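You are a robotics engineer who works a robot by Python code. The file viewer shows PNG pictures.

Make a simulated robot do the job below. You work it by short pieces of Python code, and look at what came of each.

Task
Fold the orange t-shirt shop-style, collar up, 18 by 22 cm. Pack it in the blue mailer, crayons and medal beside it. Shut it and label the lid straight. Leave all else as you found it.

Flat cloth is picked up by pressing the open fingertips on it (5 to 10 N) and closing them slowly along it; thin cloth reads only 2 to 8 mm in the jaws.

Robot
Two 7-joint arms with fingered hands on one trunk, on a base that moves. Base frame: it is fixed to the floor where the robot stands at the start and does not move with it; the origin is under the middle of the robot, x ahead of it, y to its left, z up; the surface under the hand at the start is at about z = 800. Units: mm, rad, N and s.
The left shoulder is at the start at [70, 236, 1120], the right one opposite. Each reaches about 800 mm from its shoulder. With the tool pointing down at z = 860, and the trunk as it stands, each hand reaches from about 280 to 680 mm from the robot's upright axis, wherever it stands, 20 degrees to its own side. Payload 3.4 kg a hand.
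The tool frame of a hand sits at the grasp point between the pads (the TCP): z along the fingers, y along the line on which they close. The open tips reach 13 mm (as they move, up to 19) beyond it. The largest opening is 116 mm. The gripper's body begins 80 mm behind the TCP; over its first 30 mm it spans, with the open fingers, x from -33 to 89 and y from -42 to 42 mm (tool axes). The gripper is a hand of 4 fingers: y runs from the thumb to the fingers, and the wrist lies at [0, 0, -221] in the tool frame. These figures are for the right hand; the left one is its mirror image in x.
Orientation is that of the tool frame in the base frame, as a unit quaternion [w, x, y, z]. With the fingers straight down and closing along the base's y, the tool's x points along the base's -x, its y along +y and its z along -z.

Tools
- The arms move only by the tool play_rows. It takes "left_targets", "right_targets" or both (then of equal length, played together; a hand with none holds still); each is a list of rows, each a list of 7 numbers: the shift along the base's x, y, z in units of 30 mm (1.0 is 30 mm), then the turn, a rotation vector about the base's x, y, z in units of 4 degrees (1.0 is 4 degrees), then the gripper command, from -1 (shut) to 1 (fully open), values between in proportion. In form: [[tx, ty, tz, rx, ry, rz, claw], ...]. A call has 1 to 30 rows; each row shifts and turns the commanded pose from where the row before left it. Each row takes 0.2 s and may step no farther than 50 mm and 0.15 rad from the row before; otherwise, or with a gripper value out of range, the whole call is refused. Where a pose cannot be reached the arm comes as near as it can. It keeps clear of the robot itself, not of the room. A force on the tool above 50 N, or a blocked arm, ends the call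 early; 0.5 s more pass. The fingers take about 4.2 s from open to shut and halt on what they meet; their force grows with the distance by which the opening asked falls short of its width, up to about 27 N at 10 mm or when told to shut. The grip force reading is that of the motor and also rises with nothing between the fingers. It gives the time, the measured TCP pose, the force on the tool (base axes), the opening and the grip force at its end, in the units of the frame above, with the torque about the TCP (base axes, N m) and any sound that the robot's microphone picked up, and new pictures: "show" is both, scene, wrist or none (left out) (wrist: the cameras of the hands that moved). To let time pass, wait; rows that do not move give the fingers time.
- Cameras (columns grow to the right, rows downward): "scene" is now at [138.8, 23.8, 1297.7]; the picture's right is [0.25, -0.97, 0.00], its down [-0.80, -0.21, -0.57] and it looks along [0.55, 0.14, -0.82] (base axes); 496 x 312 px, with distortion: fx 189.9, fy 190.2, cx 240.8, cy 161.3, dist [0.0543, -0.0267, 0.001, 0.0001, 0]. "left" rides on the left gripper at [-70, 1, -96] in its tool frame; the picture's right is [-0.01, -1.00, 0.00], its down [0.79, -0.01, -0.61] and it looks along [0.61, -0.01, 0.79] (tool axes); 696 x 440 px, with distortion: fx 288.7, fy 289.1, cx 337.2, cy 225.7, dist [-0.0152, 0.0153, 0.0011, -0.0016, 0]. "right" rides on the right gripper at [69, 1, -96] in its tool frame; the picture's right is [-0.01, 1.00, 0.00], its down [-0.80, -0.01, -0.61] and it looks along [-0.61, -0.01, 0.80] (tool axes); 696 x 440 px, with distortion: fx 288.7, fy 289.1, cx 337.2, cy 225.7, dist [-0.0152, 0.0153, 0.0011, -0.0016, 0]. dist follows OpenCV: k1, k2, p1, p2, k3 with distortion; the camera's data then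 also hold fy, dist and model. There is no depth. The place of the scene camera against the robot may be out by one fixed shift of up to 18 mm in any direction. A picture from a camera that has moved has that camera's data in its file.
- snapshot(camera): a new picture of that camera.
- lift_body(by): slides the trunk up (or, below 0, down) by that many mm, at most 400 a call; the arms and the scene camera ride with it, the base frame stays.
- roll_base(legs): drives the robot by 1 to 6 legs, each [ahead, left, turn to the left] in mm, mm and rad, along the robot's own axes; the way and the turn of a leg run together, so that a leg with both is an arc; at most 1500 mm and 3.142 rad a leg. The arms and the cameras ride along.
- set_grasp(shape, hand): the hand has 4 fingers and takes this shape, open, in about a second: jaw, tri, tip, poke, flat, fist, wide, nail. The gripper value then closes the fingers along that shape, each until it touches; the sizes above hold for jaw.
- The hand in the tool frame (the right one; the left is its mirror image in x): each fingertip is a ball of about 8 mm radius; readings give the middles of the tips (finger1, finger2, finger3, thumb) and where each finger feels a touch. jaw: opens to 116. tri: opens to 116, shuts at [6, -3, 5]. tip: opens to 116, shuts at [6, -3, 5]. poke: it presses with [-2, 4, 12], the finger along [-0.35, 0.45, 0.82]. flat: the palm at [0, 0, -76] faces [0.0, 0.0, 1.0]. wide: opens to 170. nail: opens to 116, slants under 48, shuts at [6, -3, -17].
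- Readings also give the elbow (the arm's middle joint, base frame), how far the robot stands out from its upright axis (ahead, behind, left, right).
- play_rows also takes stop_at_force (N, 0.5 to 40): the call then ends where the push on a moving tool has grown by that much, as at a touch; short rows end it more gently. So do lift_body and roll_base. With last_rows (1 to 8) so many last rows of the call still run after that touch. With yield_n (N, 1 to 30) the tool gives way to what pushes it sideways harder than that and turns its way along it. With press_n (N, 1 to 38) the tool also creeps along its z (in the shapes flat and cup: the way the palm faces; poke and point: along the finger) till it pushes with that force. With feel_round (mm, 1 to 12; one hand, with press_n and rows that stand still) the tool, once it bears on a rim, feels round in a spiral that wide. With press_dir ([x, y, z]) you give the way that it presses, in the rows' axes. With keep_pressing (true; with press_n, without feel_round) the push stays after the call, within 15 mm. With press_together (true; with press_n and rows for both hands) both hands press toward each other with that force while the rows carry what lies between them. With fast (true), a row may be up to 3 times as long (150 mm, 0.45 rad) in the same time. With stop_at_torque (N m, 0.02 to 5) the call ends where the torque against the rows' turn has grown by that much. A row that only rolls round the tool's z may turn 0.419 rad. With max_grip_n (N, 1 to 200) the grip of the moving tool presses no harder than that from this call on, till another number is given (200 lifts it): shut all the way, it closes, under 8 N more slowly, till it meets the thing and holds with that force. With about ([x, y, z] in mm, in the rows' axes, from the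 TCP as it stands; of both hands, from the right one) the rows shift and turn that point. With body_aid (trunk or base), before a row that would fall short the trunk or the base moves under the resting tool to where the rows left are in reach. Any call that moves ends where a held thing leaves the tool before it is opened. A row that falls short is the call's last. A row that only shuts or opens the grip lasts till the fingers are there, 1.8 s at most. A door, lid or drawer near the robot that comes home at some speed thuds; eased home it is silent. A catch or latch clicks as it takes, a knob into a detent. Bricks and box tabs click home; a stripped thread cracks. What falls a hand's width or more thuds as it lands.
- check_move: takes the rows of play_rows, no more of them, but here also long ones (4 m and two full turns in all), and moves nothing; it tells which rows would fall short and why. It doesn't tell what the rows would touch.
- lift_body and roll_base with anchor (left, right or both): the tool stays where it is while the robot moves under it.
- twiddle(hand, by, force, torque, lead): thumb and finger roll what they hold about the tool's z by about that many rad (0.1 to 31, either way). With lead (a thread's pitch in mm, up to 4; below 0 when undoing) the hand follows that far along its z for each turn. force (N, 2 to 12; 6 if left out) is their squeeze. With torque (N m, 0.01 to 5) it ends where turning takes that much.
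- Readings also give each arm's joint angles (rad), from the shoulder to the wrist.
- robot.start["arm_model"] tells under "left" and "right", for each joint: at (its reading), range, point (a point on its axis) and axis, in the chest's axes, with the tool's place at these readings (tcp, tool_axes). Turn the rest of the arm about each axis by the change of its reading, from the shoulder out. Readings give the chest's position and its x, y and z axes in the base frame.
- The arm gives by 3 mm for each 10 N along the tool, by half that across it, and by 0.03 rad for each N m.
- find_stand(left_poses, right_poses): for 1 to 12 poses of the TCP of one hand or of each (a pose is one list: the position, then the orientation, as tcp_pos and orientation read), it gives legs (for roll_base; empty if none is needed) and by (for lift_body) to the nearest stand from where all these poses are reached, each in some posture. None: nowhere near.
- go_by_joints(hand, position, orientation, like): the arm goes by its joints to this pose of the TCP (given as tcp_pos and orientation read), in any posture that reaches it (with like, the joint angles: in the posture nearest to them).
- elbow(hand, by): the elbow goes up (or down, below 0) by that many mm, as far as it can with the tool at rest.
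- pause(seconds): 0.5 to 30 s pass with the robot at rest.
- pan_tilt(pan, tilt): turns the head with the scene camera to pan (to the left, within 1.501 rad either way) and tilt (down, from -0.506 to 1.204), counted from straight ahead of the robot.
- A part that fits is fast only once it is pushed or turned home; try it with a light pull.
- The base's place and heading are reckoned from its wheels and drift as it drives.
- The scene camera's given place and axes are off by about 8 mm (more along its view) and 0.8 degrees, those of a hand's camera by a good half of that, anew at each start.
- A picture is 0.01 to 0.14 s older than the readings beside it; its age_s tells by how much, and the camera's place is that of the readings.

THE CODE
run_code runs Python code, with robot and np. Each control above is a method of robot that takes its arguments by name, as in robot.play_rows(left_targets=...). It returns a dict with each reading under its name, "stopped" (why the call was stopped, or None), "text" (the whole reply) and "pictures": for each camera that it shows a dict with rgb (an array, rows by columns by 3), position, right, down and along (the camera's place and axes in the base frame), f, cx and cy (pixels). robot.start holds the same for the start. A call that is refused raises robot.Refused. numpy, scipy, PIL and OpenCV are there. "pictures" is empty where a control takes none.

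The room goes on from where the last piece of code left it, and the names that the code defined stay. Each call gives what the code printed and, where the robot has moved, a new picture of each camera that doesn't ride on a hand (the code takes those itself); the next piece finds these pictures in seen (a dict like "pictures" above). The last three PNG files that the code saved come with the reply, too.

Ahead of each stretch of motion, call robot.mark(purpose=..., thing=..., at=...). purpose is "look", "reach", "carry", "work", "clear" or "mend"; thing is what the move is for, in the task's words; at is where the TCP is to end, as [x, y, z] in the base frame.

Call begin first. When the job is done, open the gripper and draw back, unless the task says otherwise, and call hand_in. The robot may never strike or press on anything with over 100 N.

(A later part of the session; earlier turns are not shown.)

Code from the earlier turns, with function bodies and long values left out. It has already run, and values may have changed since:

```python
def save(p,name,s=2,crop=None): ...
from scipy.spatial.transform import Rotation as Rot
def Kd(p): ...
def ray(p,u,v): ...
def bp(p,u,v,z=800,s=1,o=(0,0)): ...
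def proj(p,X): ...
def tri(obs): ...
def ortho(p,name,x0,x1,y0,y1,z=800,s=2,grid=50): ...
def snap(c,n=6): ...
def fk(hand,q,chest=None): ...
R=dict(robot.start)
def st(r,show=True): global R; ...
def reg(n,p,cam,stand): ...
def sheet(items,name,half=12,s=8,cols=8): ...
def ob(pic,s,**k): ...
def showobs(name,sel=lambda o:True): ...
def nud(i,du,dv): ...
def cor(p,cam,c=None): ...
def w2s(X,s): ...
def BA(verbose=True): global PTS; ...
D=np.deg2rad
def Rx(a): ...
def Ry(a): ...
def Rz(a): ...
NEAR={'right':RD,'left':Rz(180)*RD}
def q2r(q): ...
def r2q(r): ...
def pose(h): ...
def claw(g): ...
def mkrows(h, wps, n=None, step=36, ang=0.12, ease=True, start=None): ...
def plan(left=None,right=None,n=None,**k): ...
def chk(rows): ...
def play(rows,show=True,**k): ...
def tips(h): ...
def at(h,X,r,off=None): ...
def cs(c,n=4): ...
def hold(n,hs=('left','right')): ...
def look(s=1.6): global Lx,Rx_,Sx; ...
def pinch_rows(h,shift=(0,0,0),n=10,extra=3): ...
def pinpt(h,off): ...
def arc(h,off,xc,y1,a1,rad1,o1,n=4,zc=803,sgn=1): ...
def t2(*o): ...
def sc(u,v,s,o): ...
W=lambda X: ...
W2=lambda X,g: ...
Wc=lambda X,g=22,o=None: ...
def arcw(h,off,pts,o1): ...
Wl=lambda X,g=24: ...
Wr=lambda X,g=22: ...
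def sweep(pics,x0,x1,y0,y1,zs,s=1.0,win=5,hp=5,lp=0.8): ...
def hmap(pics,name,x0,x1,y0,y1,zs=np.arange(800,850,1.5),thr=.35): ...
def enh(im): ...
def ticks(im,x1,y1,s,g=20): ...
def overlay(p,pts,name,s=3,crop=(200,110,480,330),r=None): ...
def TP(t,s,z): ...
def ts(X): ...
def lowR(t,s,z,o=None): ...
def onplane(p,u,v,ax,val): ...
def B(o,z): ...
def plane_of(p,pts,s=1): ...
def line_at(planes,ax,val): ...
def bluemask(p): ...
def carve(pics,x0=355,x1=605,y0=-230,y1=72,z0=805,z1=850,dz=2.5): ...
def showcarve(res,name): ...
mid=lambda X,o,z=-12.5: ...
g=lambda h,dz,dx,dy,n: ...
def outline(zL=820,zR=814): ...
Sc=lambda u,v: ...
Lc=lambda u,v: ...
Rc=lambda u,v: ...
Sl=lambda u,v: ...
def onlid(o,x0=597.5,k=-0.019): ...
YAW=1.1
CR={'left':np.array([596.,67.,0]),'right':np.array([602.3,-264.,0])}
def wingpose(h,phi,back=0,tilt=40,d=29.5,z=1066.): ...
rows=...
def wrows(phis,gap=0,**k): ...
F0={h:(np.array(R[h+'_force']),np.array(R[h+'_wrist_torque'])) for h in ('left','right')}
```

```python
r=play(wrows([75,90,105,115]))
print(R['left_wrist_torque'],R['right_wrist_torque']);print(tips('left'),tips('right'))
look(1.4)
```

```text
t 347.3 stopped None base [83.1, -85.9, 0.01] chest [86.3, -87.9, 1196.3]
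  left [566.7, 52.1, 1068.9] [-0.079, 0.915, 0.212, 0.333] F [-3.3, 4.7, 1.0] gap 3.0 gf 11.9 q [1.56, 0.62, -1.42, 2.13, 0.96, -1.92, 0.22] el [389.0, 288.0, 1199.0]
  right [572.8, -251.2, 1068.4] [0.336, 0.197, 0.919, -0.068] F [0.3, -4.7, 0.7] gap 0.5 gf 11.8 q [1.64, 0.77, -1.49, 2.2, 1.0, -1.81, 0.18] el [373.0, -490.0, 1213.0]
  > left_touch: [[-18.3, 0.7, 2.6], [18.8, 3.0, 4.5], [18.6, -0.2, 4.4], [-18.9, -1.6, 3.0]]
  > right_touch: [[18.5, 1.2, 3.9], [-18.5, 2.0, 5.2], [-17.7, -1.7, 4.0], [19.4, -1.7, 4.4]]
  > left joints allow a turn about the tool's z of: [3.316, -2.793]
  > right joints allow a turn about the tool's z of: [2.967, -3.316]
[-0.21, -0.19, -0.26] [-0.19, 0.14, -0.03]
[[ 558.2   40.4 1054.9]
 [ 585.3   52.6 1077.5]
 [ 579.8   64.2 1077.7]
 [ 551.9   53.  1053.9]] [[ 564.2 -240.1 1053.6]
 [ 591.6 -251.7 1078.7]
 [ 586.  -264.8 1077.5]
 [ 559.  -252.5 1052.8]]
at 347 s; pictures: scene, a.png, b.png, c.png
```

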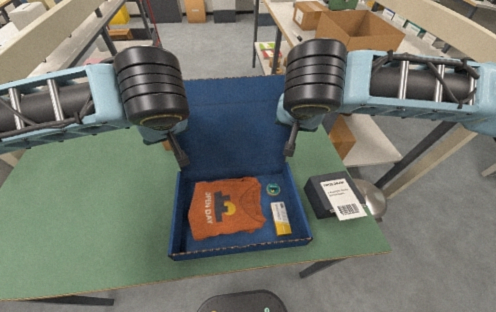

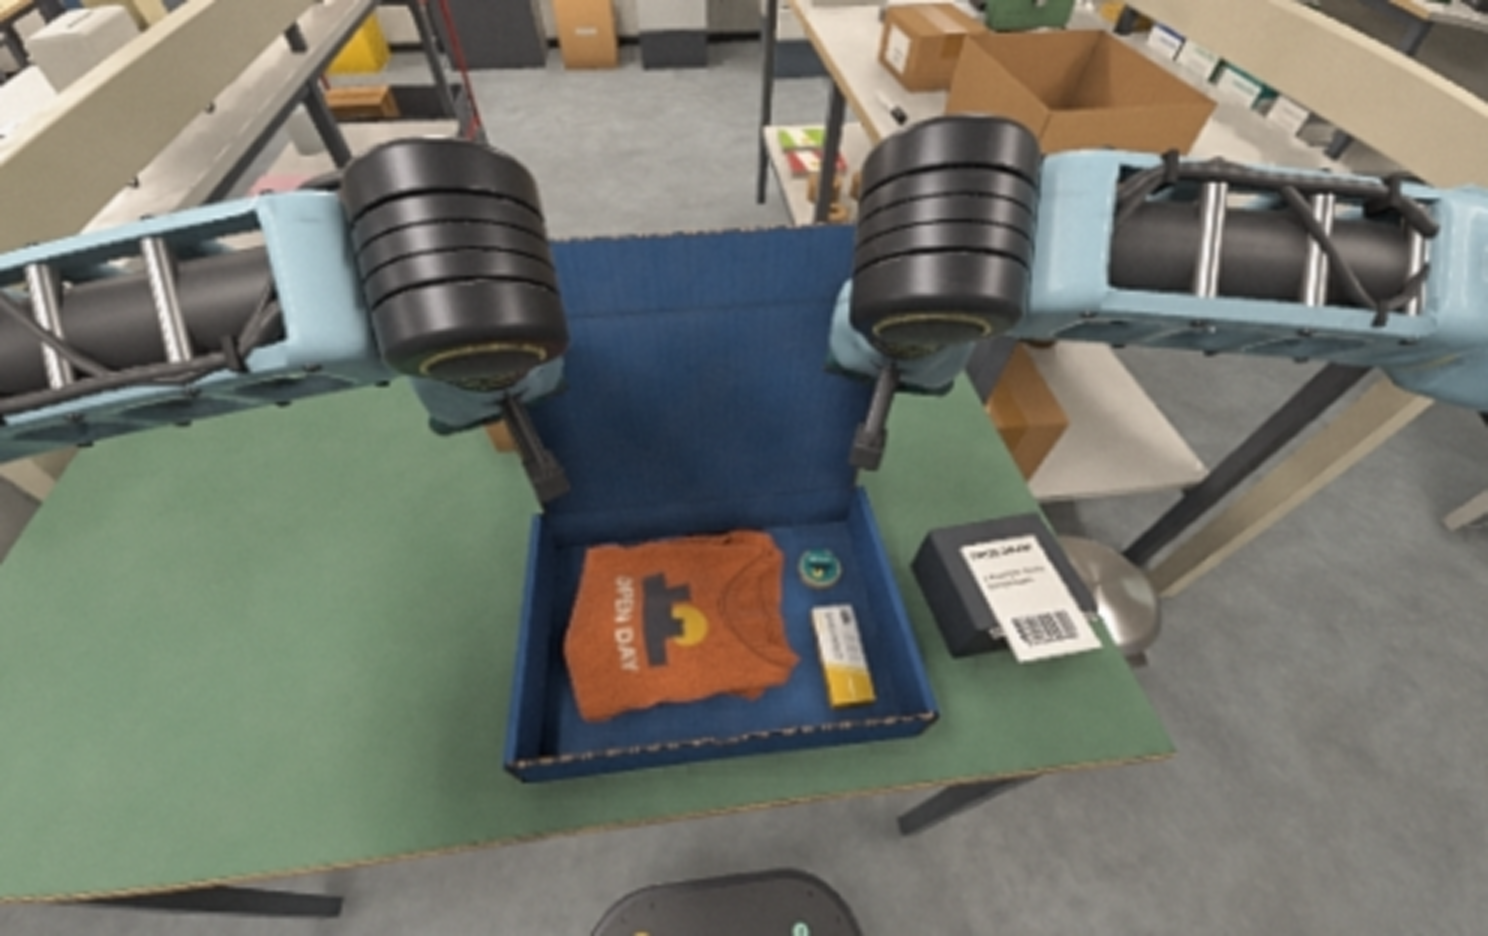

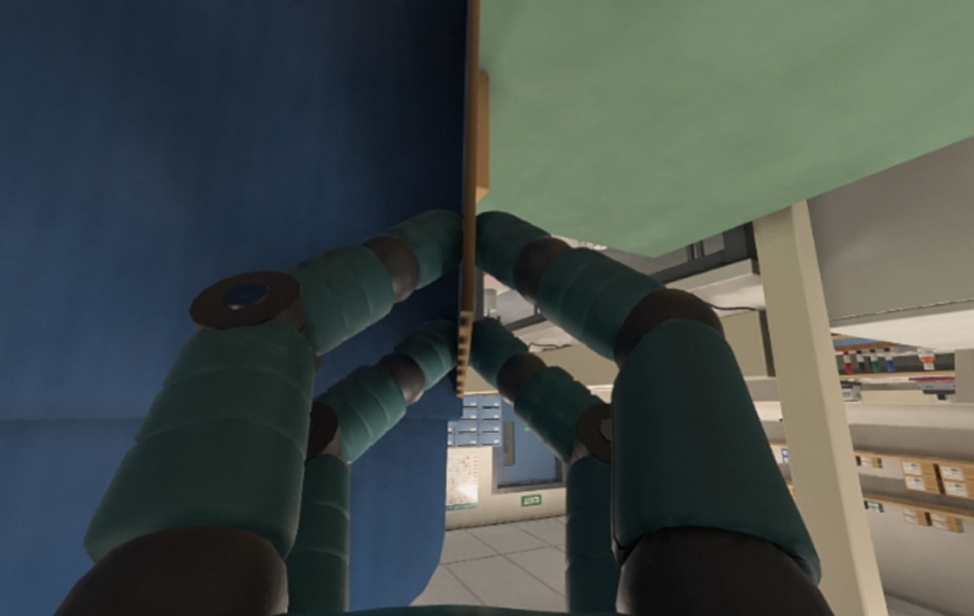

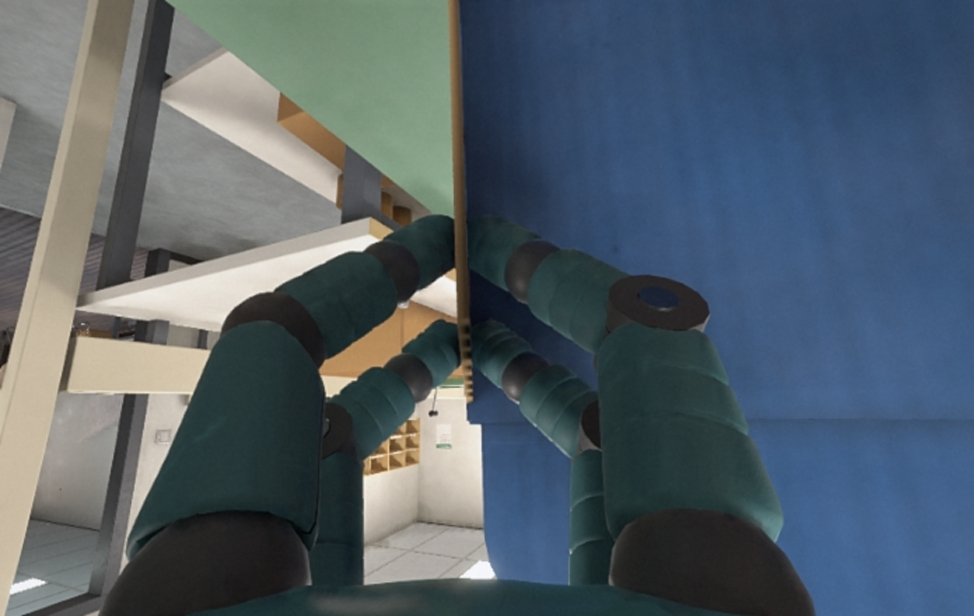

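```python
look(1.5)
print(pose('left'),pose('right'))
```

```text
(array([ 566.7,   52.1, 1068.9]), Rotation.from_matrix(array([[ 0.688,  0.441,  0.576],
                            [ 0.336, -0.898,  0.286],
                            [ 0.643, -0.003, -0.766]]))) (array([ 572.8, -251.2, 1068.4]), Rotation.from_matrix(array([[-0.697,  0.407,  0.59 ],
                            [ 0.316,  0.913, -0.257],
                            [-0.644,  0.007, -0.765]])))
at 347 s; pictures: a.png, b.png, c.png
```

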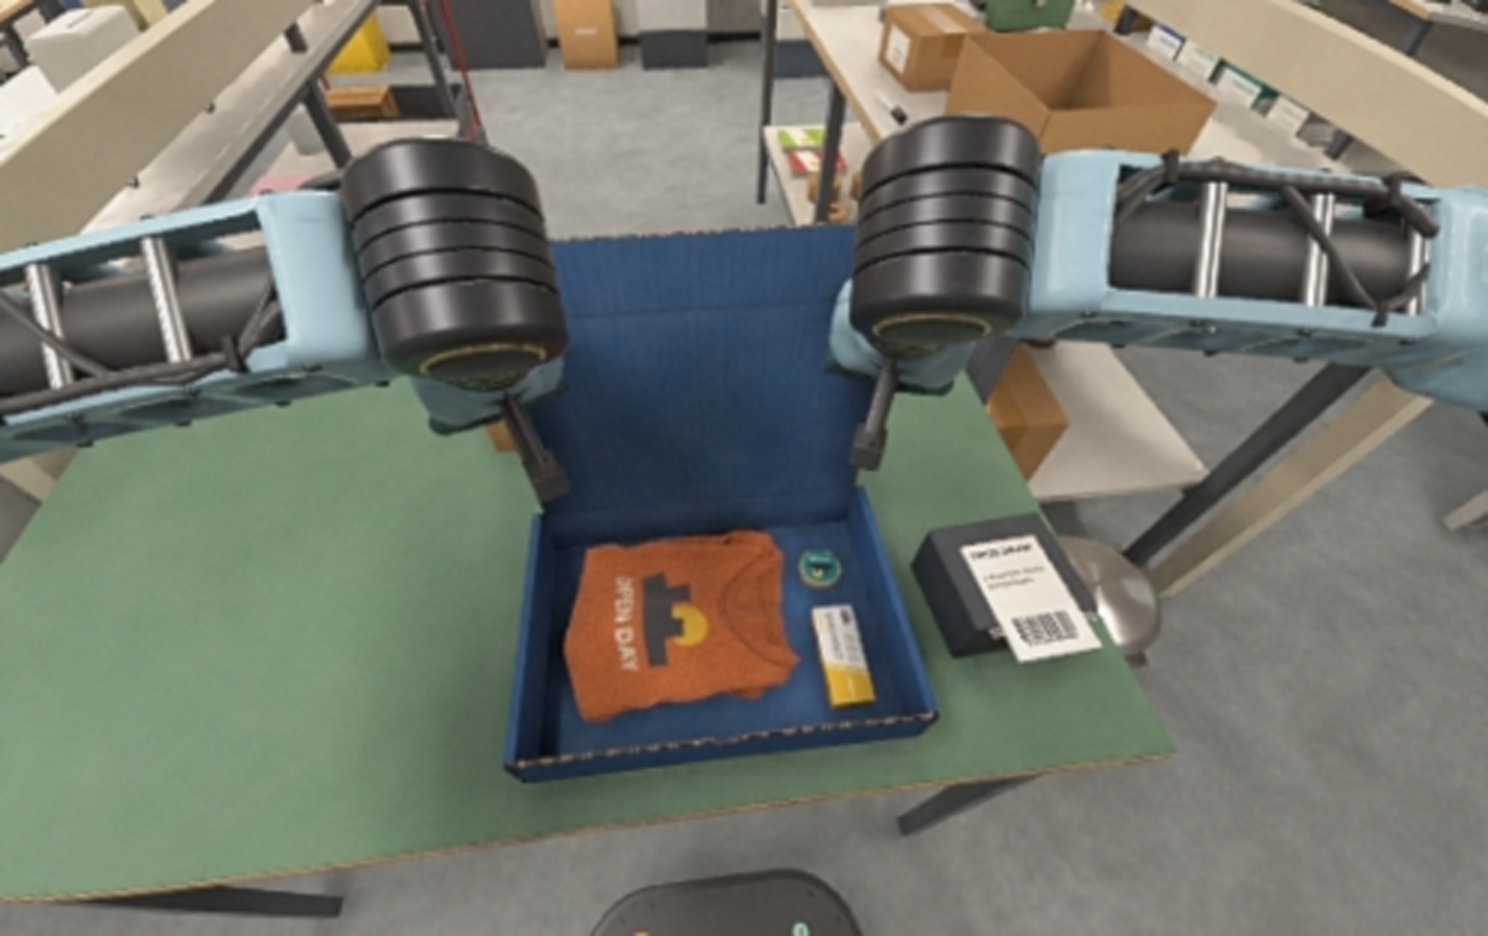

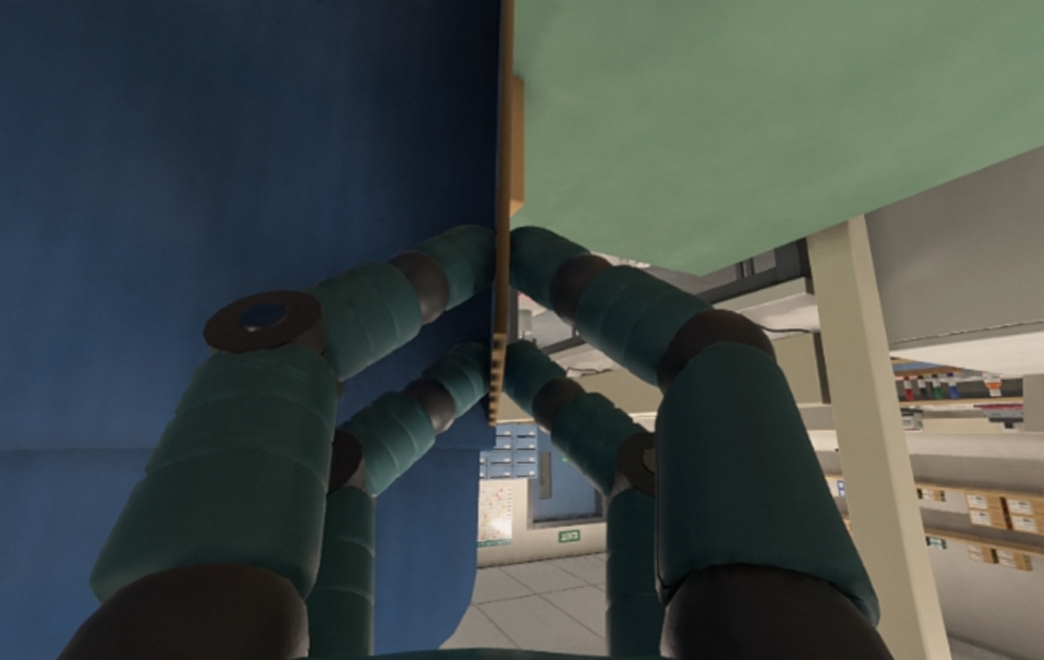

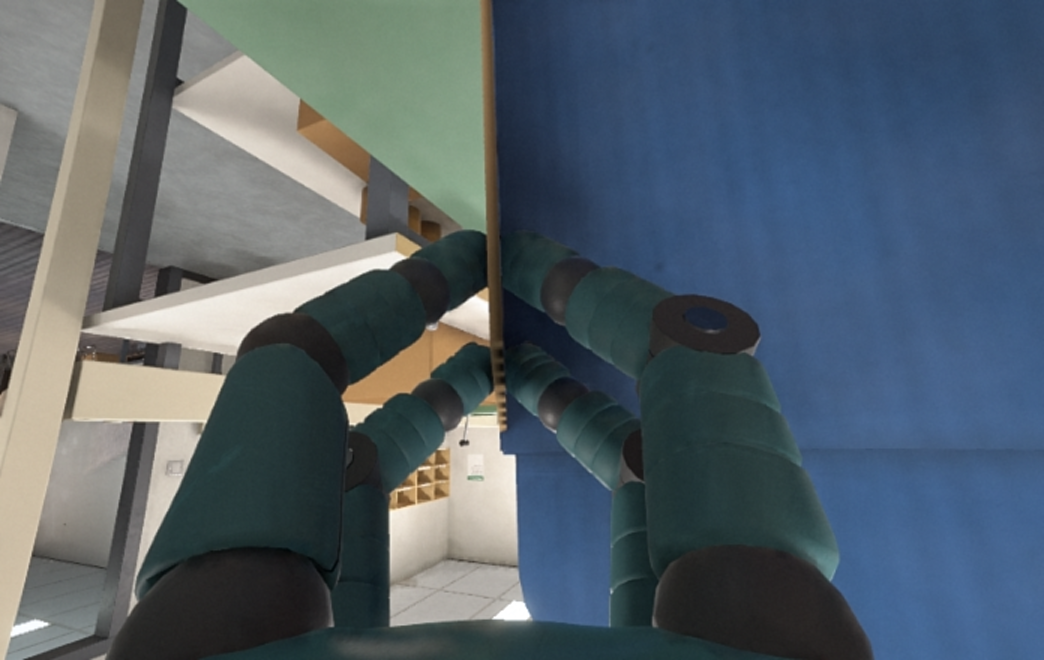

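```python
def cm(h):
    p,r=pose(h);F=np.array(R[h+'_force']);T=np.array(R[h+'_torque']) if h+'_torque' in R else None
    c=CR[h]+[-4,0,p[2]]
    return round(float(np.cross((p-c)/1000,F)[2]+T[2]),3),F,T
print([k for k in R.keys() if 'left' in k])
print(cm('left'),cm('right'))
robot.mark(purpose='work',thing='side wings of the mailer lid',at=wingpose('right',97)[0].tolist())
rows=wrows([106,97])
for k in rows: rows[k]+= [[0,0,0,0,0,0,-1.0]]*2
play(rows)
print(cm('left'),cm('right'))
look(1.5)
```

```text
['left_tcp_pos', 'left_orientation', 'left_force', 'left_wrist_torque', 'left_finger_gap', 'left_grip_force', 'left_shape', 'left_fingertips', 'left_touch', 'left_joint angles', 'left_elbow', "left joints allow a turn about the tool's z of", 'trunk travel left (down, up)']
Traceback (most recent call last):
  File "code130", line 6, in <module>
    print(cm('left'),cm('right'))
          ~~^^^^^^^^
  File "code130", line 4, in cm
    return round(float(np.cross((p-c)/1000,F)[2]+T[2]),3),F,T
                                                 ~^^^
TypeError: 'NoneType' object is not subscriptable
at 347 s; pictures: none, as the robot has not moved
```

```python
def cm(h):
    p,r=pose(h);F=np.array(R[h+'_force']);T=np.array(R[h+'_wrist_torque'])
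    c=CR[h]+[-4,0,p[2]]
    return round(float(np.cross((p-c)/1000,F)[2]+T[2]),3),F,T
print(cm('left'),cm('right'))
robot.mark(purpose='work',thing='side wings of the mailer lid',at=wingpose('right',97)[0].tolist())
rows=wrows([106,97])
for k in rows: rows[k]+= [[0,0,0,0,0,0,-1.0]]*2
play(rows)
print(cm('left'),cm('right'))
look(1.5)
```

```text
(-0.428, array([-3.3,  4.7,  1. ]), array([-0.21, -0.19, -0.26])) (0.083, array([ 0.3, -4.7,  0.7]), array([-0.19,  0.14, -0.03]))
t 348.8 stopped None base [83.1, -85.9, 0.01] chest [85.8, -87.8, 1196.5]
  left [564.9, 62.2, 1068.8] [-0.022, 0.937, 0.065, 0.341] F [-3.1, 2.9, 1.7] gap 2.8 gf 12.2 q [1.61, 0.85, -1.45, 2.28, 0.98, -1.64, -0.06] el [351.0, 339.0, 1207.0]
  right [569.9, -260.5, 1068.5] [0.34, 0.048, 0.939, -0.019] F [-0.7, -3.0, 0.4] gap 0.5 gf 11.7 q [1.63, 0.99, -1.47, 2.32, 1.0, -1.56, -0.15] el [332.0, -533.0, 1210.0]
  > left_touch: [[-18.4, 2.2, 4.6], [19.3, 3.3, 4.3], [18.0, -0.2, 3.6], [-18.9, -0.6, 3.5]]
  > right_touch: [[19.3, 0.7, 4.4], [-19.2, 0.8, 4.9], [-19.5, -2.0, 4.6], [19.5, -1.9, 4.0]]
  > left joints allow a turn about the tool's z of: [3.142, -3.316]
  > right joints allow a turn about the tool's z of: [3.491, -2.967]
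(-0.133, array([-3.1,  2.9,  1.7]), array([-0.08, -0.25, -0.04])) (-0.034, array([-0.7, -3. ,  0.4]), array([-0.18,  0.03, -0.12]))
at 349 s; pictures: scene, a.png, b.png, c.png
```

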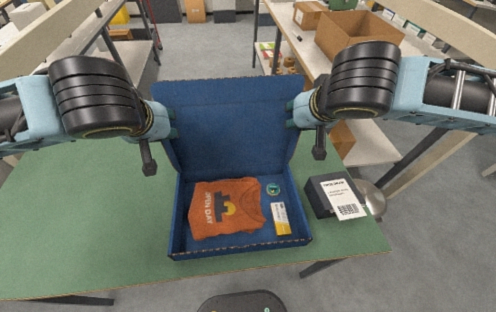

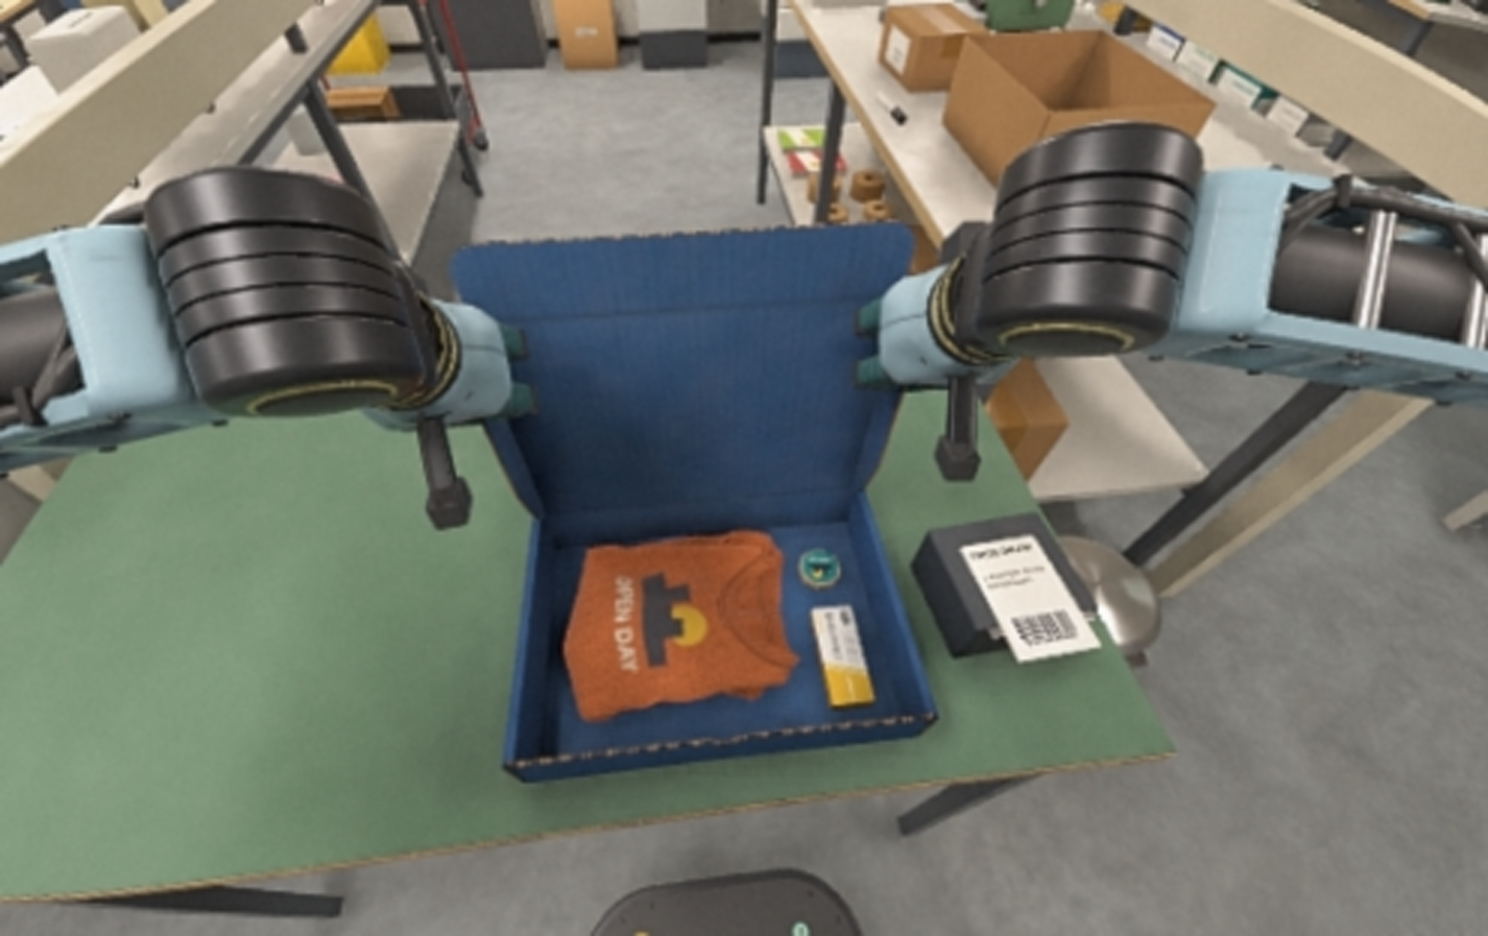

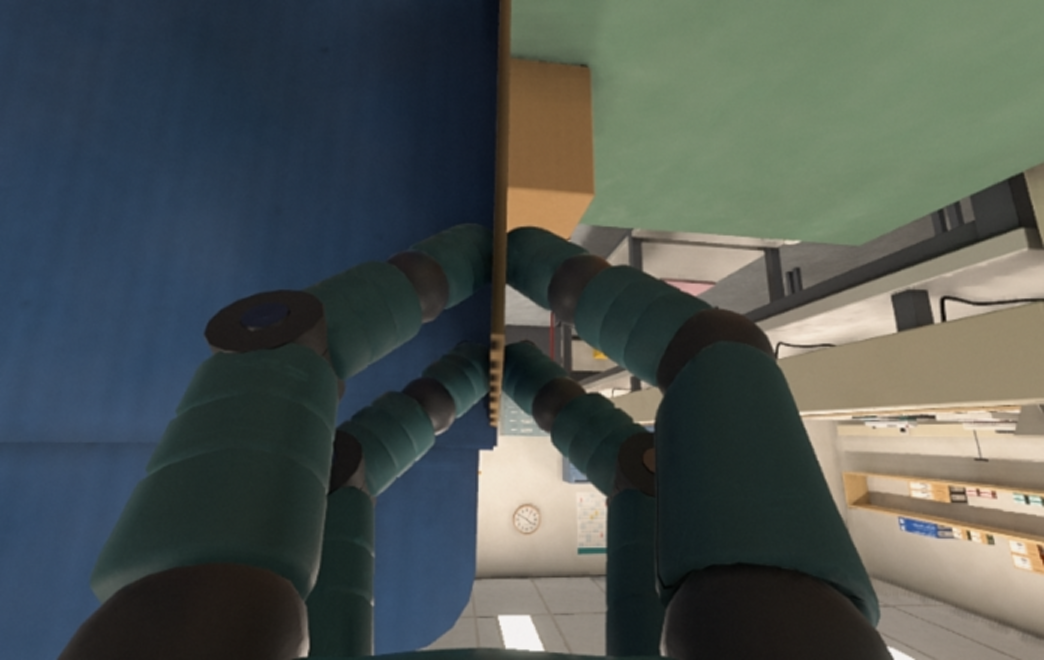

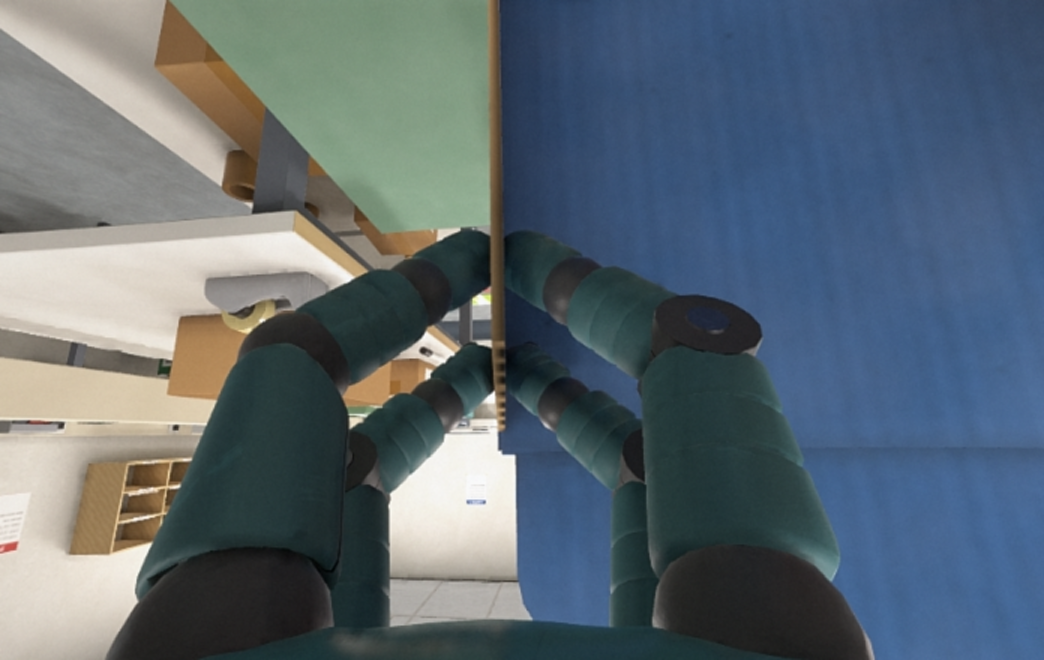

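```python
robot.mark(purpose='clear',thing='side wings of the mailer lid',at=pose('right')[0].tolist())
rows={h+'_targets':[[0,0,0,0,0,0,claw(34)]]*2 for h in ('left','right')}
play(rows)
print(cm('left'),cm('right'))
print(tips('left'),tips('right'))
look(1.5)
```

```text
t 352.1 stopped None base [83.1, -85.9, 0.01] chest [86.6, -87.2, 1196.5]
  left [565.3, 62.8, 1068.9] [-0.023, 0.938, 0.064, 0.34] F [-0.8, 1.4, -1.5] gap 33.1 gf 0.1 q [1.61, 0.85, -1.45, 2.28, 0.98, -1.64, -0.06] el [351.0, 338.0, 1207.0]
  right [569.8, -260.4, 1068.2] [0.34, 0.047, 0.939, -0.019] F [-0.4, -0.5, -0.1] gap 35.4 gf 0.1 q [1.63, 0.99, -1.47, 2.32, 1.0, -1.56, -0.15] el [332.0, -534.0, 1209.0]
  > left_touch: [-, -, -, [-21.3, -19.3, 3.7]]
  > right_touch: [-, [-23.5, 27.9, 13.7], -, [19.6, -19.4, 3.2]]
  > left joints allow a turn about the tool's z of: [3.142, -3.316]
  > right joints allow a turn about the tool's z of: [3.491, -2.967]
(-0.071, array([-0.8,  1.4, -1.5]), array([-0.02, -0.25, -0.03])) (-0.005, array([-0.4, -0.5, -0.1]), array([-0.17,  0.03, -0.02]))
[[ 556.5   37.1 1053.5]
 [ 585.5   40.3 1078. ]
 [ 579.3   90.9 1077.7]
 [ 550.5   87.2 1052.8]] [[ 561.4 -234.2 1051.9]
 [ 590.1 -237.2 1076.5]
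 [ 584.6 -287.6 1076.7]
 [ 555.6 -285.2 1053.5]]
at 352 s; pictures: scene, a.png, b.png, c.png
```

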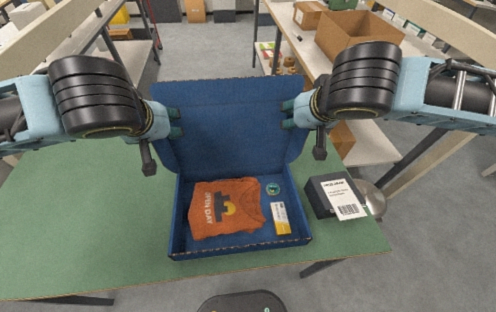

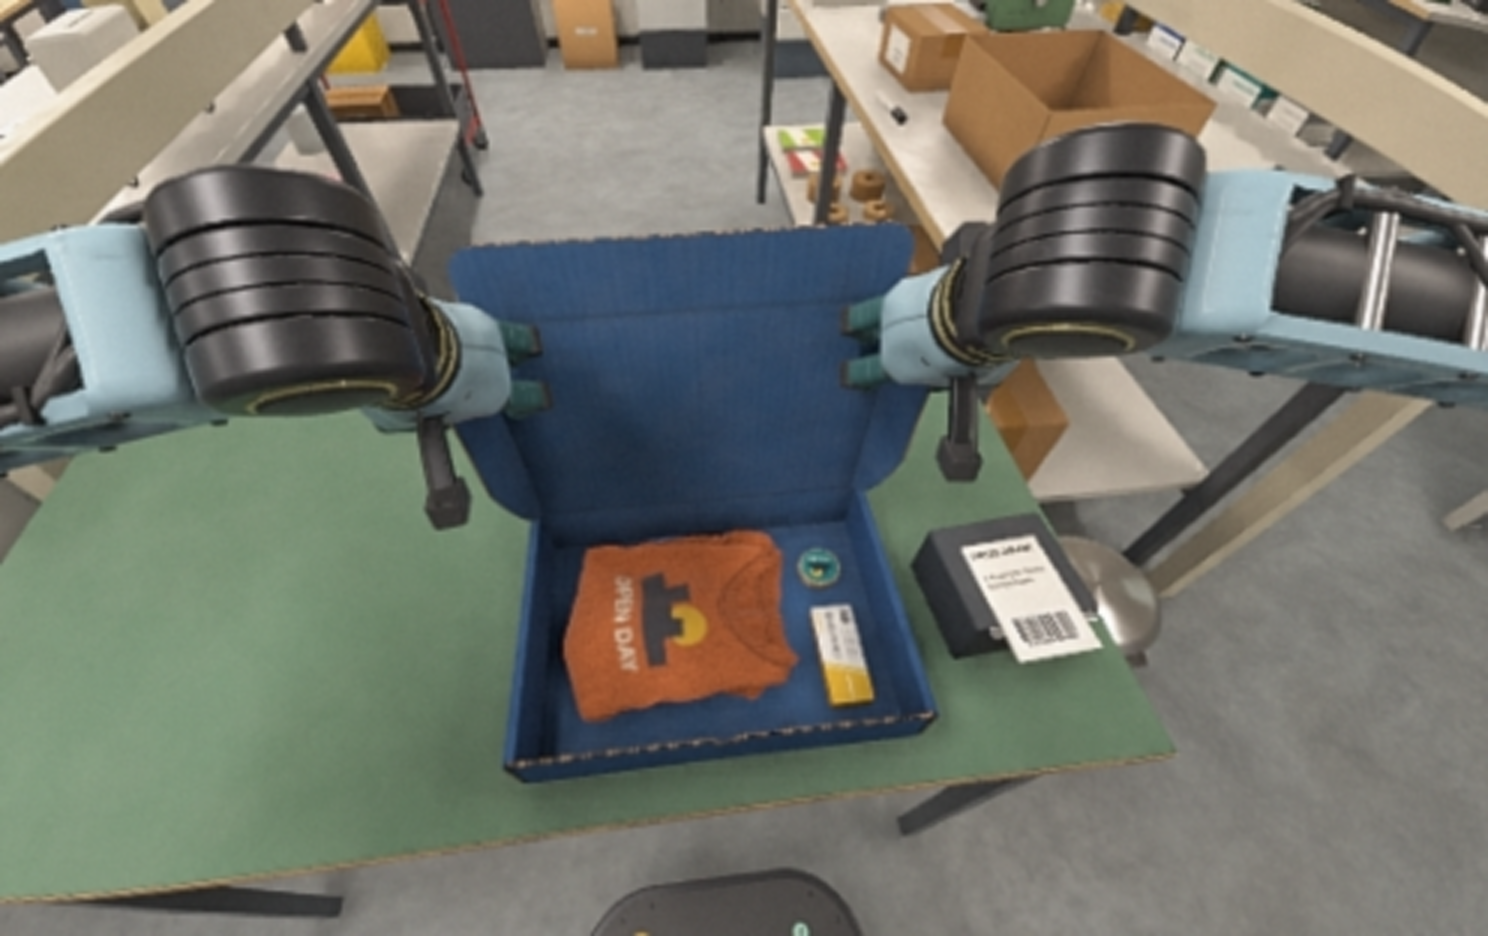

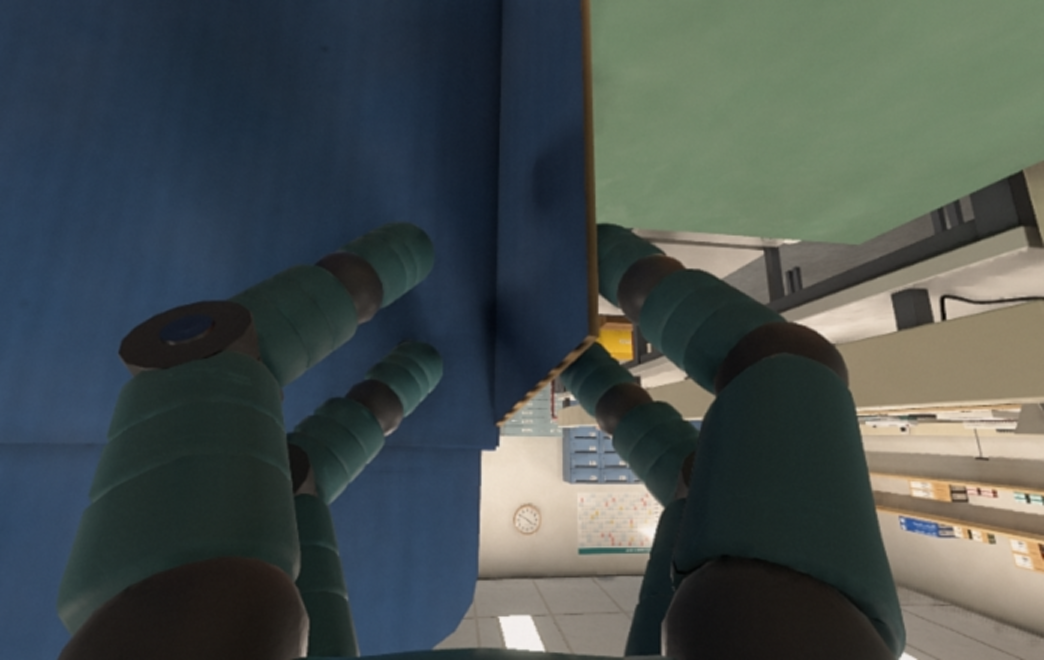

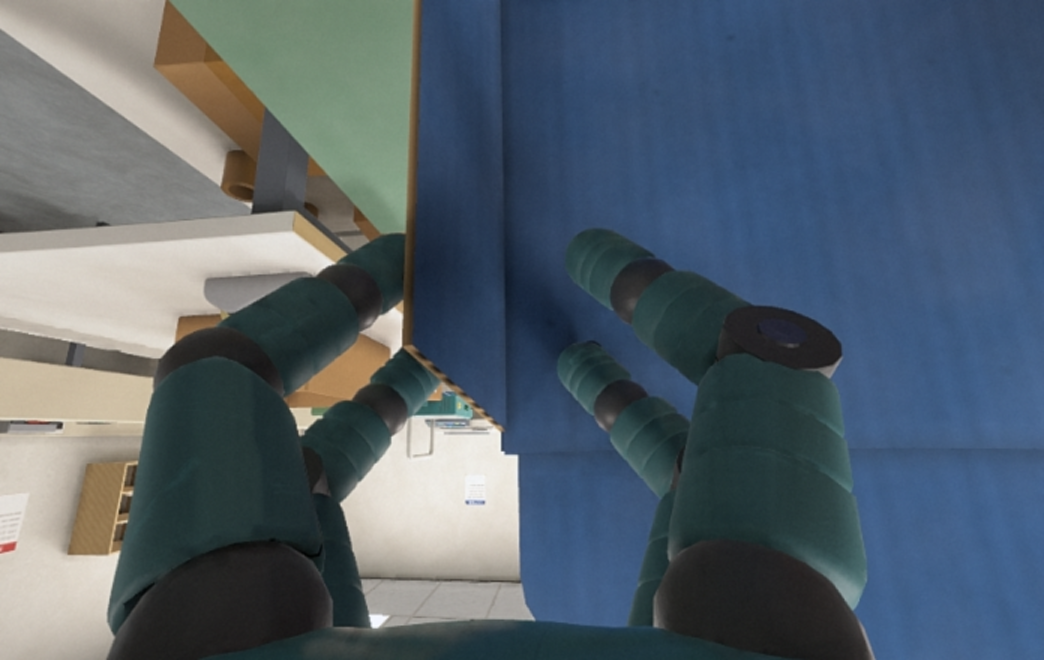

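```python
for h in ('left','right'):
    p,r=pose(h)
    print(h,[None if t is None or isinstance(t,str) else np.round(p+r.apply(np.array(t,float)),1).tolist() for t in R[h+'_touch']])
print(R['trunk travel left (down, up)'])
print([ (j['range']) for j in robot.start['arm_model']['right']['joints']] if 'joints' in robot.start['arm_model']['right'] else robot.start['arm_model']['right'])
HH=np.array([592.,-98.5,868.]);LP=236.;HW=165.
def lidf(th):
    Q=Rz(YAW);t=D(th)
    return Q.apply([-np.cos(t),0,np.sin(t)]),Q.apply([0,1,0]),Q.apply([np.sin(t),0,np.cos(t)])
def cup(h,th,beta=66,gap=50,psi=104,phw=94,out=0,up=0,dep=None):
    s=1 if h=='left' else -1
    u,y,n=lidf(th);b=(u+s*y)/2**.5;be=D(beta)
    z=-n*np.cos(be)-b*np.sin(be);xl=-(n*np.sin(be)-b*np.cos(be))  # xl: toward the lower pair (camera side)
    x=xl*(1 if h=='right' else -1)
    o=Rot.from_matrix(np.c_[x,np.cross(z,x),z])
    if dep is None: dep=38*np.sin(be)-9.5
    lat=HW+9.5/np.cos(D(phw-90))-dep*np.tan(D(phw-90));rad=LP+9.5/np.cos(D(psi-90))-dep*np.tan(D(psi-90))
    e=(gap+16)/2**.5/2
    mid_=HH+u*(rad-e)+s*y*(lat-e)-n*dep
    return mid_-19*xl-5*z+b*out+n*up,o
def flappose(psi,th=91.3,tilt=22,d=40,y=-5,back=0,lead=0):
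    u,yy,n=lidf(th);C=HH+LP*u+y*yy
    o0=Rz(YAW)*Ry(th-90)*Rx(tilt)*Rz(90)*NEAR['right']
    Q=Rot.from_rotvec(-yy*D(psi));Q2=Rot.from_rotvec(-yy*D(psi+lead))
    o=Q2*o0
    return C+Q.apply(u*d)-o.apply([0,0,5+back]),o
def P7(po): return [*map(float,po[0]),*map(float,r2q(po[1]))]
print(np.round(flappose(0)[1].as_matrix(),2),flappose(0)[0],flappose(120)[0])
for th in (90,60,30,10): print(th,np.round(cup('right',th)[0]),np.round(cup('right',th)[1].as_matrix()[:,2],2),np.round(cup('left',th)[0]))
print('flap',robot.find_stand(right_poses=[P7(flappose(0,back=50))]+[P7(flappose(a)) for a in (0,40,80,105,122)])['text'])
for ths in ((90,70,50,30,15,9),(70,50,30,15,9),(50,30,15,9)):
    print(ths,robot.find_stand(left_poses=[P7(cup('left',t)) for t in ths],right_poses=[P7(cup('right',t)) for t in ths])['text'])
```

```text
left [None, None, None, [548.8, 80.0, 1052.4]]
right [None, [599.3, -235.3, 1072.6], None, [554.9, -278.4, 1053.3]]
[-703.0, 237.0]
{'at': [1.61234, 0.38153, -1.44758, 1.57882, 1.60518, -1.70798, -0.37402], 'range': [[-1.15192, 2.96706], [-0.40143, 2.56563], [-2.56563, 2.56563], [0.03491, 2.51327], [-2.86234, 2.86234], [-2.00713, 2.00713], [-3.00197, 3.00197]], 'point': [[67.1, -170.5, 0.1], [67.1, -237.4, 0.0], [143.1, -268.0, 3.3], [331.1, -312.8, 15.1], [392.3, -233.6, 29.9], [465.8, -42.9, 58.8], [466.3, -42.9, 3.8]], 'axis': [[0.0, -1.0, -0.0012], [0.0442, 0.0012, -0.999], [0.9272, -0.3723, 0.0406], [-0.0896, -0.1152, 0.9893], [0.3561, 0.9239, 0.1399], [0.9327, -0.3607, 0.0076], [0.0083, 0.0002, -1.0]], 'slides': [False, False, False, False, False, False, False], 'tcp': [467.7, -42.9, -162.7], 'tool_axes': [[-1.0, -0.005, -0.0083], [-0.005, 1.0, 0.0001], [0.0083, 0.0002, -1.0]]}
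[[ 0.01 -1.   -0.03]
 [-0.93 -0.02  0.37]
 [-0.37  0.02 -0.93]] [ 598.498 -105.25  1148.564] [ 558.34  -106.021 1082.504]
90 [ 589. -246. 1082.] [-0.42  0.64 -0.65] [ 583.   49. 1082.]
60 [ 483. -248. 1050.] [-0.04  0.65 -0.76] [ 477.   47. 1050.]
30 [ 407. -249.  970.] [ 0.34  0.65 -0.68] [401.  45. 970.]
10 [ 383. -250.  899.] [ 0.55  0.66 -0.51] [378.  45. 899.]
flap legs: [[75.0, -75.0, 0.0]]
by: 0.0
(90, 70, 50, 30, 15, 9) legs: [[150.0, 0.0, 0.0]]
by: 200.0
(70, 50, 30, 15, 9) legs: []
by: 100.0
(50, 30, 15, 9) legs: []
by: 100.0
at 352 s; pictures: scene
```

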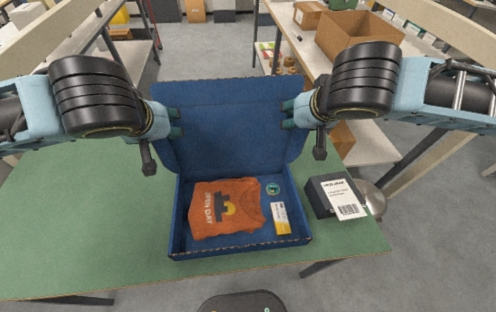

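```python
from scipy.optimize import least_squares
AM=robot.start['arm_model']
print([k for k in R if k.startswith('chest')],[R[k] for k in R if k.startswith('chest')])
def fk(h,q,full=False):
    m=AM[h];Rm=np.eye(3);t=np.zeros(3);pts=[]
    for i in range(7):
        a=np.array(m['axis'][i]);a=a/np.linalg.norm(a);p=np.array(m['point'][i])
        pts.append(Rm@p+t)
        Ri=Rot.from_rotvec(a*(q[i]-m['at'][i])).as_matrix()
        t=Rm@(p-Ri@p)+t;Rm=Rm@Ri
    out=(Rm@np.array(m['tcp'])+t,Rm@np.array(m['tool_axes']).T)
    return out+(np.array(pts),) if full else out
def chestT(dz=0,dx=0,dy=0):
    return np.array(R['chest position'])+[dx,dy,dz],Rz(np.degrees(R['robot x, y, heading'][2])).as_matrix()
def ik(h,po,q0,ch,w=0.3):
    c,Rc=ch;P=Rc.T@(np.array(po[0])-c);O=Rc.T@po[1].as_matrix();rg=np.array(AM[h]['range'])
    q0=np.clip(q0,rg[:,0]+.03,rg[:,1]-.03)
    def f(q):
        p,o=fk(h,q);return np.r_[p-P,200*Rot.from_matrix(o@O.T).as_rotvec(),w*(q-q0)]
    s=least_squares(f,q0,bounds=(rg[:,0]+.02,rg[:,1]-.02))
    e=f(s.x);return s.x,round(float(np.linalg.norm(e[:3])),1),round(float(np.degrees(np.linalg.norm(e[3:6])/200)),1)
for h in ('left','right'):
    p,o=fk(h,R[h+'_joint angles']);c,Rc=chestT();print(h,np.round(c+Rc@p),pose(h)[0],np.round(Rc@o-pose(h)[1].as_matrix(),2).tolist())
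def trace(h,poses,ch,q=None,names=None):
    q=np.array(R[h+'_joint angles']) if q is None else q
    for i,po in enumerate(poses):
        q,e,a=ik(h,po,q,ch);pts=fk(h,q,True)[2]
        print('  ',names[i] if names else i,np.round(q,2).tolist(),'err',e,a,'elbow',np.round(ch[0]+ch[1]@pts[3]),'wrist',np.round(ch[0]+ch[1]@pts[5]))
    return q
for dz in (0,60,110):
    print('dz',dz)
    trace('right',[wingpose('right',97,back=58),wingpose('right',50,back=100),flappose(0,back=50)]+[flappose(a) for a in (0,30,60,90,105,122)],chestT(dz),names=['b','m','ap',0,30,60,90,105,122])
```

```text
['chest position', 'chest axes'] [[86.6, -87.2, 1196.5], [[0.9999, 0.0108, -0.0025], [-0.0108, 0.9999, 0.0003], [0.0025, -0.0003, 1.0]]]
left [ 563.   61. 1071.] [ 565.3   62.8 1068.9] [[-0.0, -0.0, 0.0], [-0.0, -0.0, 0.0], [0.0, -0.0, 0.0]]
right [ 567. -262. 1071.] [ 569.8 -260.4 1068.2] [[0.0, 0.0, 0.0], [0.0, -0.0, 0.0], [-0.0, 0.0, 0.0]]
dz 0
   b [1.72, 0.99, -1.38, 2.4, 1.16, -1.68, -0.11] err 0.0 0.0 elbow [ 329. -536. 1228.] wrist [ 392. -242. 1282.]
   m [1.73, 1.53, -1.31, 2.23, 1.82, -1.2, -1.53] err 0.0 0.0 elbow [ 196. -596. 1210.] wrist [ 422. -420. 1315.]
   ap [1.86, 0.4, -1.35, 1.21, 1.98, -1.69, -2.21] err 0.0 0.0 elbow [ 407. -402. 1277.] wrist [ 606. -207. 1400.]
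   0 [1.78, 0.41, -1.38, 1.3, 1.94, -1.59, -2.18] err 0.0 0.0 elbow [ 412. -404. 1257.] wrist [ 605. -188. 1354.]
   30 [1.76, 0.67, -1.38, 1.95, 1.48, -1.29, -1.92] err 0.0 0.0 elbow [ 384. -470. 1246.] wrist [ 479. -191. 1323.]
   60 [1.62, 0.79, -1.47, 2.39, 0.69, -1.24, -1.62] err 0.0 0.0 elbow [ 370. -496. 1210.] wrist [ 385. -192. 1234.]
   90 [1.39, 0.78, -1.79, 2.46, -0.35, -1.32, -1.45] err 0.0 0.0 elbow [ 368. -494. 1153.] wrist [ 349. -193. 1110.]
   105 [1.31, 0.73, -1.93, 2.32, -0.81, -1.35, -1.36] err 0.0 0.0 elbow [ 369. -485. 1130.] wrist [ 356. -193. 1045.]
   122 [1.26, 0.64, -2.04, 2.08, -1.19, -1.45, -1.24] err 0.0 0.0 elbow [ 377. -465. 1112.] wrist [ 384. -192.  976.]
dz 60
   b [1.6, 1.02, -1.5, 2.45, 0.96, -1.6, -0.05] err 0.0 0.0 elbow [ 327. -539. 1264.] wrist [ 392. -242. 1282.]
   m [1.67, 1.6, -1.46, 2.3, 1.71, -1.03, -1.56] err 0.0 0.0 elbow [ 180. -598. 1262.] wrist [ 422. -420. 1315.]
   ap [1.78, 0.47, -1.43, 1.35, 1.96, -1.55, -2.2] err 0.0 0.0 elbow [ 407. -421. 1314.] wrist [ 606. -207. 1400.]
   0 [1.71, 0.46, -1.47, 1.4, 1.91, -1.46, -2.18] err 0.0 0.0 elbow [ 412. -417. 1295.] wrist [ 605. -188. 1354.]
   30 [1.68, 0.71, -1.48, 2.02, 1.35, -1.18, -1.87] err 0.0 0.0 elbow [ 383. -477. 1285.] wrist [ 479. -191. 1323.]
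   60 [1.49, 0.79, -1.59, 2.39, 0.45, -1.2, -1.55] err 0.0 0.0 elbow [ 369. -497. 1239.] wrist [ 385. -192. 1234.]
   90 [1.27, 0.75, -1.89, 2.35, -0.57, -1.3, -1.36] err 0.0 0.0 elbow [ 364. -488. 1184.] wrist [ 349. -193. 1110.]
   105 [1.2, 0.68, -2.01, 2.18, -0.97, -1.37, -1.26] err 0.0 0.0 elbow [ 367. -474. 1162.] wrist [ 356. -193. 1045.]
   122 [1.14, 0.57, -2.09, 1.89, -1.29, -1.5, -1.14] err 0.0 0.0 elbow [ 374. -447. 1143.] wrist [ 384. -192.  976.]
dz 110
   b [1.49, 1.02, -1.6, 2.45, 0.78, -1.54, 0.0] err 0.0 0.0 elbow [ 326. -540. 1293.] wrist [ 392. -242. 1282.]
   m [1.58, 1.62, -1.56, 2.32, 1.59, -0.9, -1.57] err 0.0 0.0 elbow [ 175. -598. 1307.] wrist [ 422. -420. 1315.]
   ap [1.71, 0.51, -1.48, 1.43, 1.91, -1.45, -2.21] err 0.0 0.0 elbow [ 407. -430. 1344.] wrist [ 606. -207. 1400.]
   0 [1.64, 0.48, -1.52, 1.44, 1.86, -1.36, -2.19] err 0.0 0.0 elbow [ 412. -423. 1325.] wrist [ 605. -188. 1354.]
   30 [1.59, 0.72, -1.54, 2.05, 1.22, -1.11, -1.83] err 0.0 0.0 elbow [ 383. -480. 1312.] wrist [ 479. -191. 1323.]
   60 [1.35, 0.79, -1.66, 2.36, 0.25, -1.16, -1.52] err 0.0 0.0 elbow [ 366. -495. 1259.] wrist [ 385. -192. 1234.]
   90 [1.15, 0.72, -1.93, 2.24, -0.72, -1.28, -1.29] err 0.0 0.0 elbow [ 358. -482. 1206.] wrist [ 349. -193. 1110.]
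   105 [1.08, 0.63, -2.03, 2.03, -1.08, -1.38, -1.17] err 0.0 0.0 elbow [ 360. -463. 1186.] wrist [ 356. -193. 1045.]
   122 [1.03, 0.5, -2.09, 1.71, -1.36, -1.53, -1.06] err 0.0 0.0 elbow [ 366. -431. 1165.] wrist [ 384. -192.  976.]
at 352 s; pictures: none, as the robot has not moved
```

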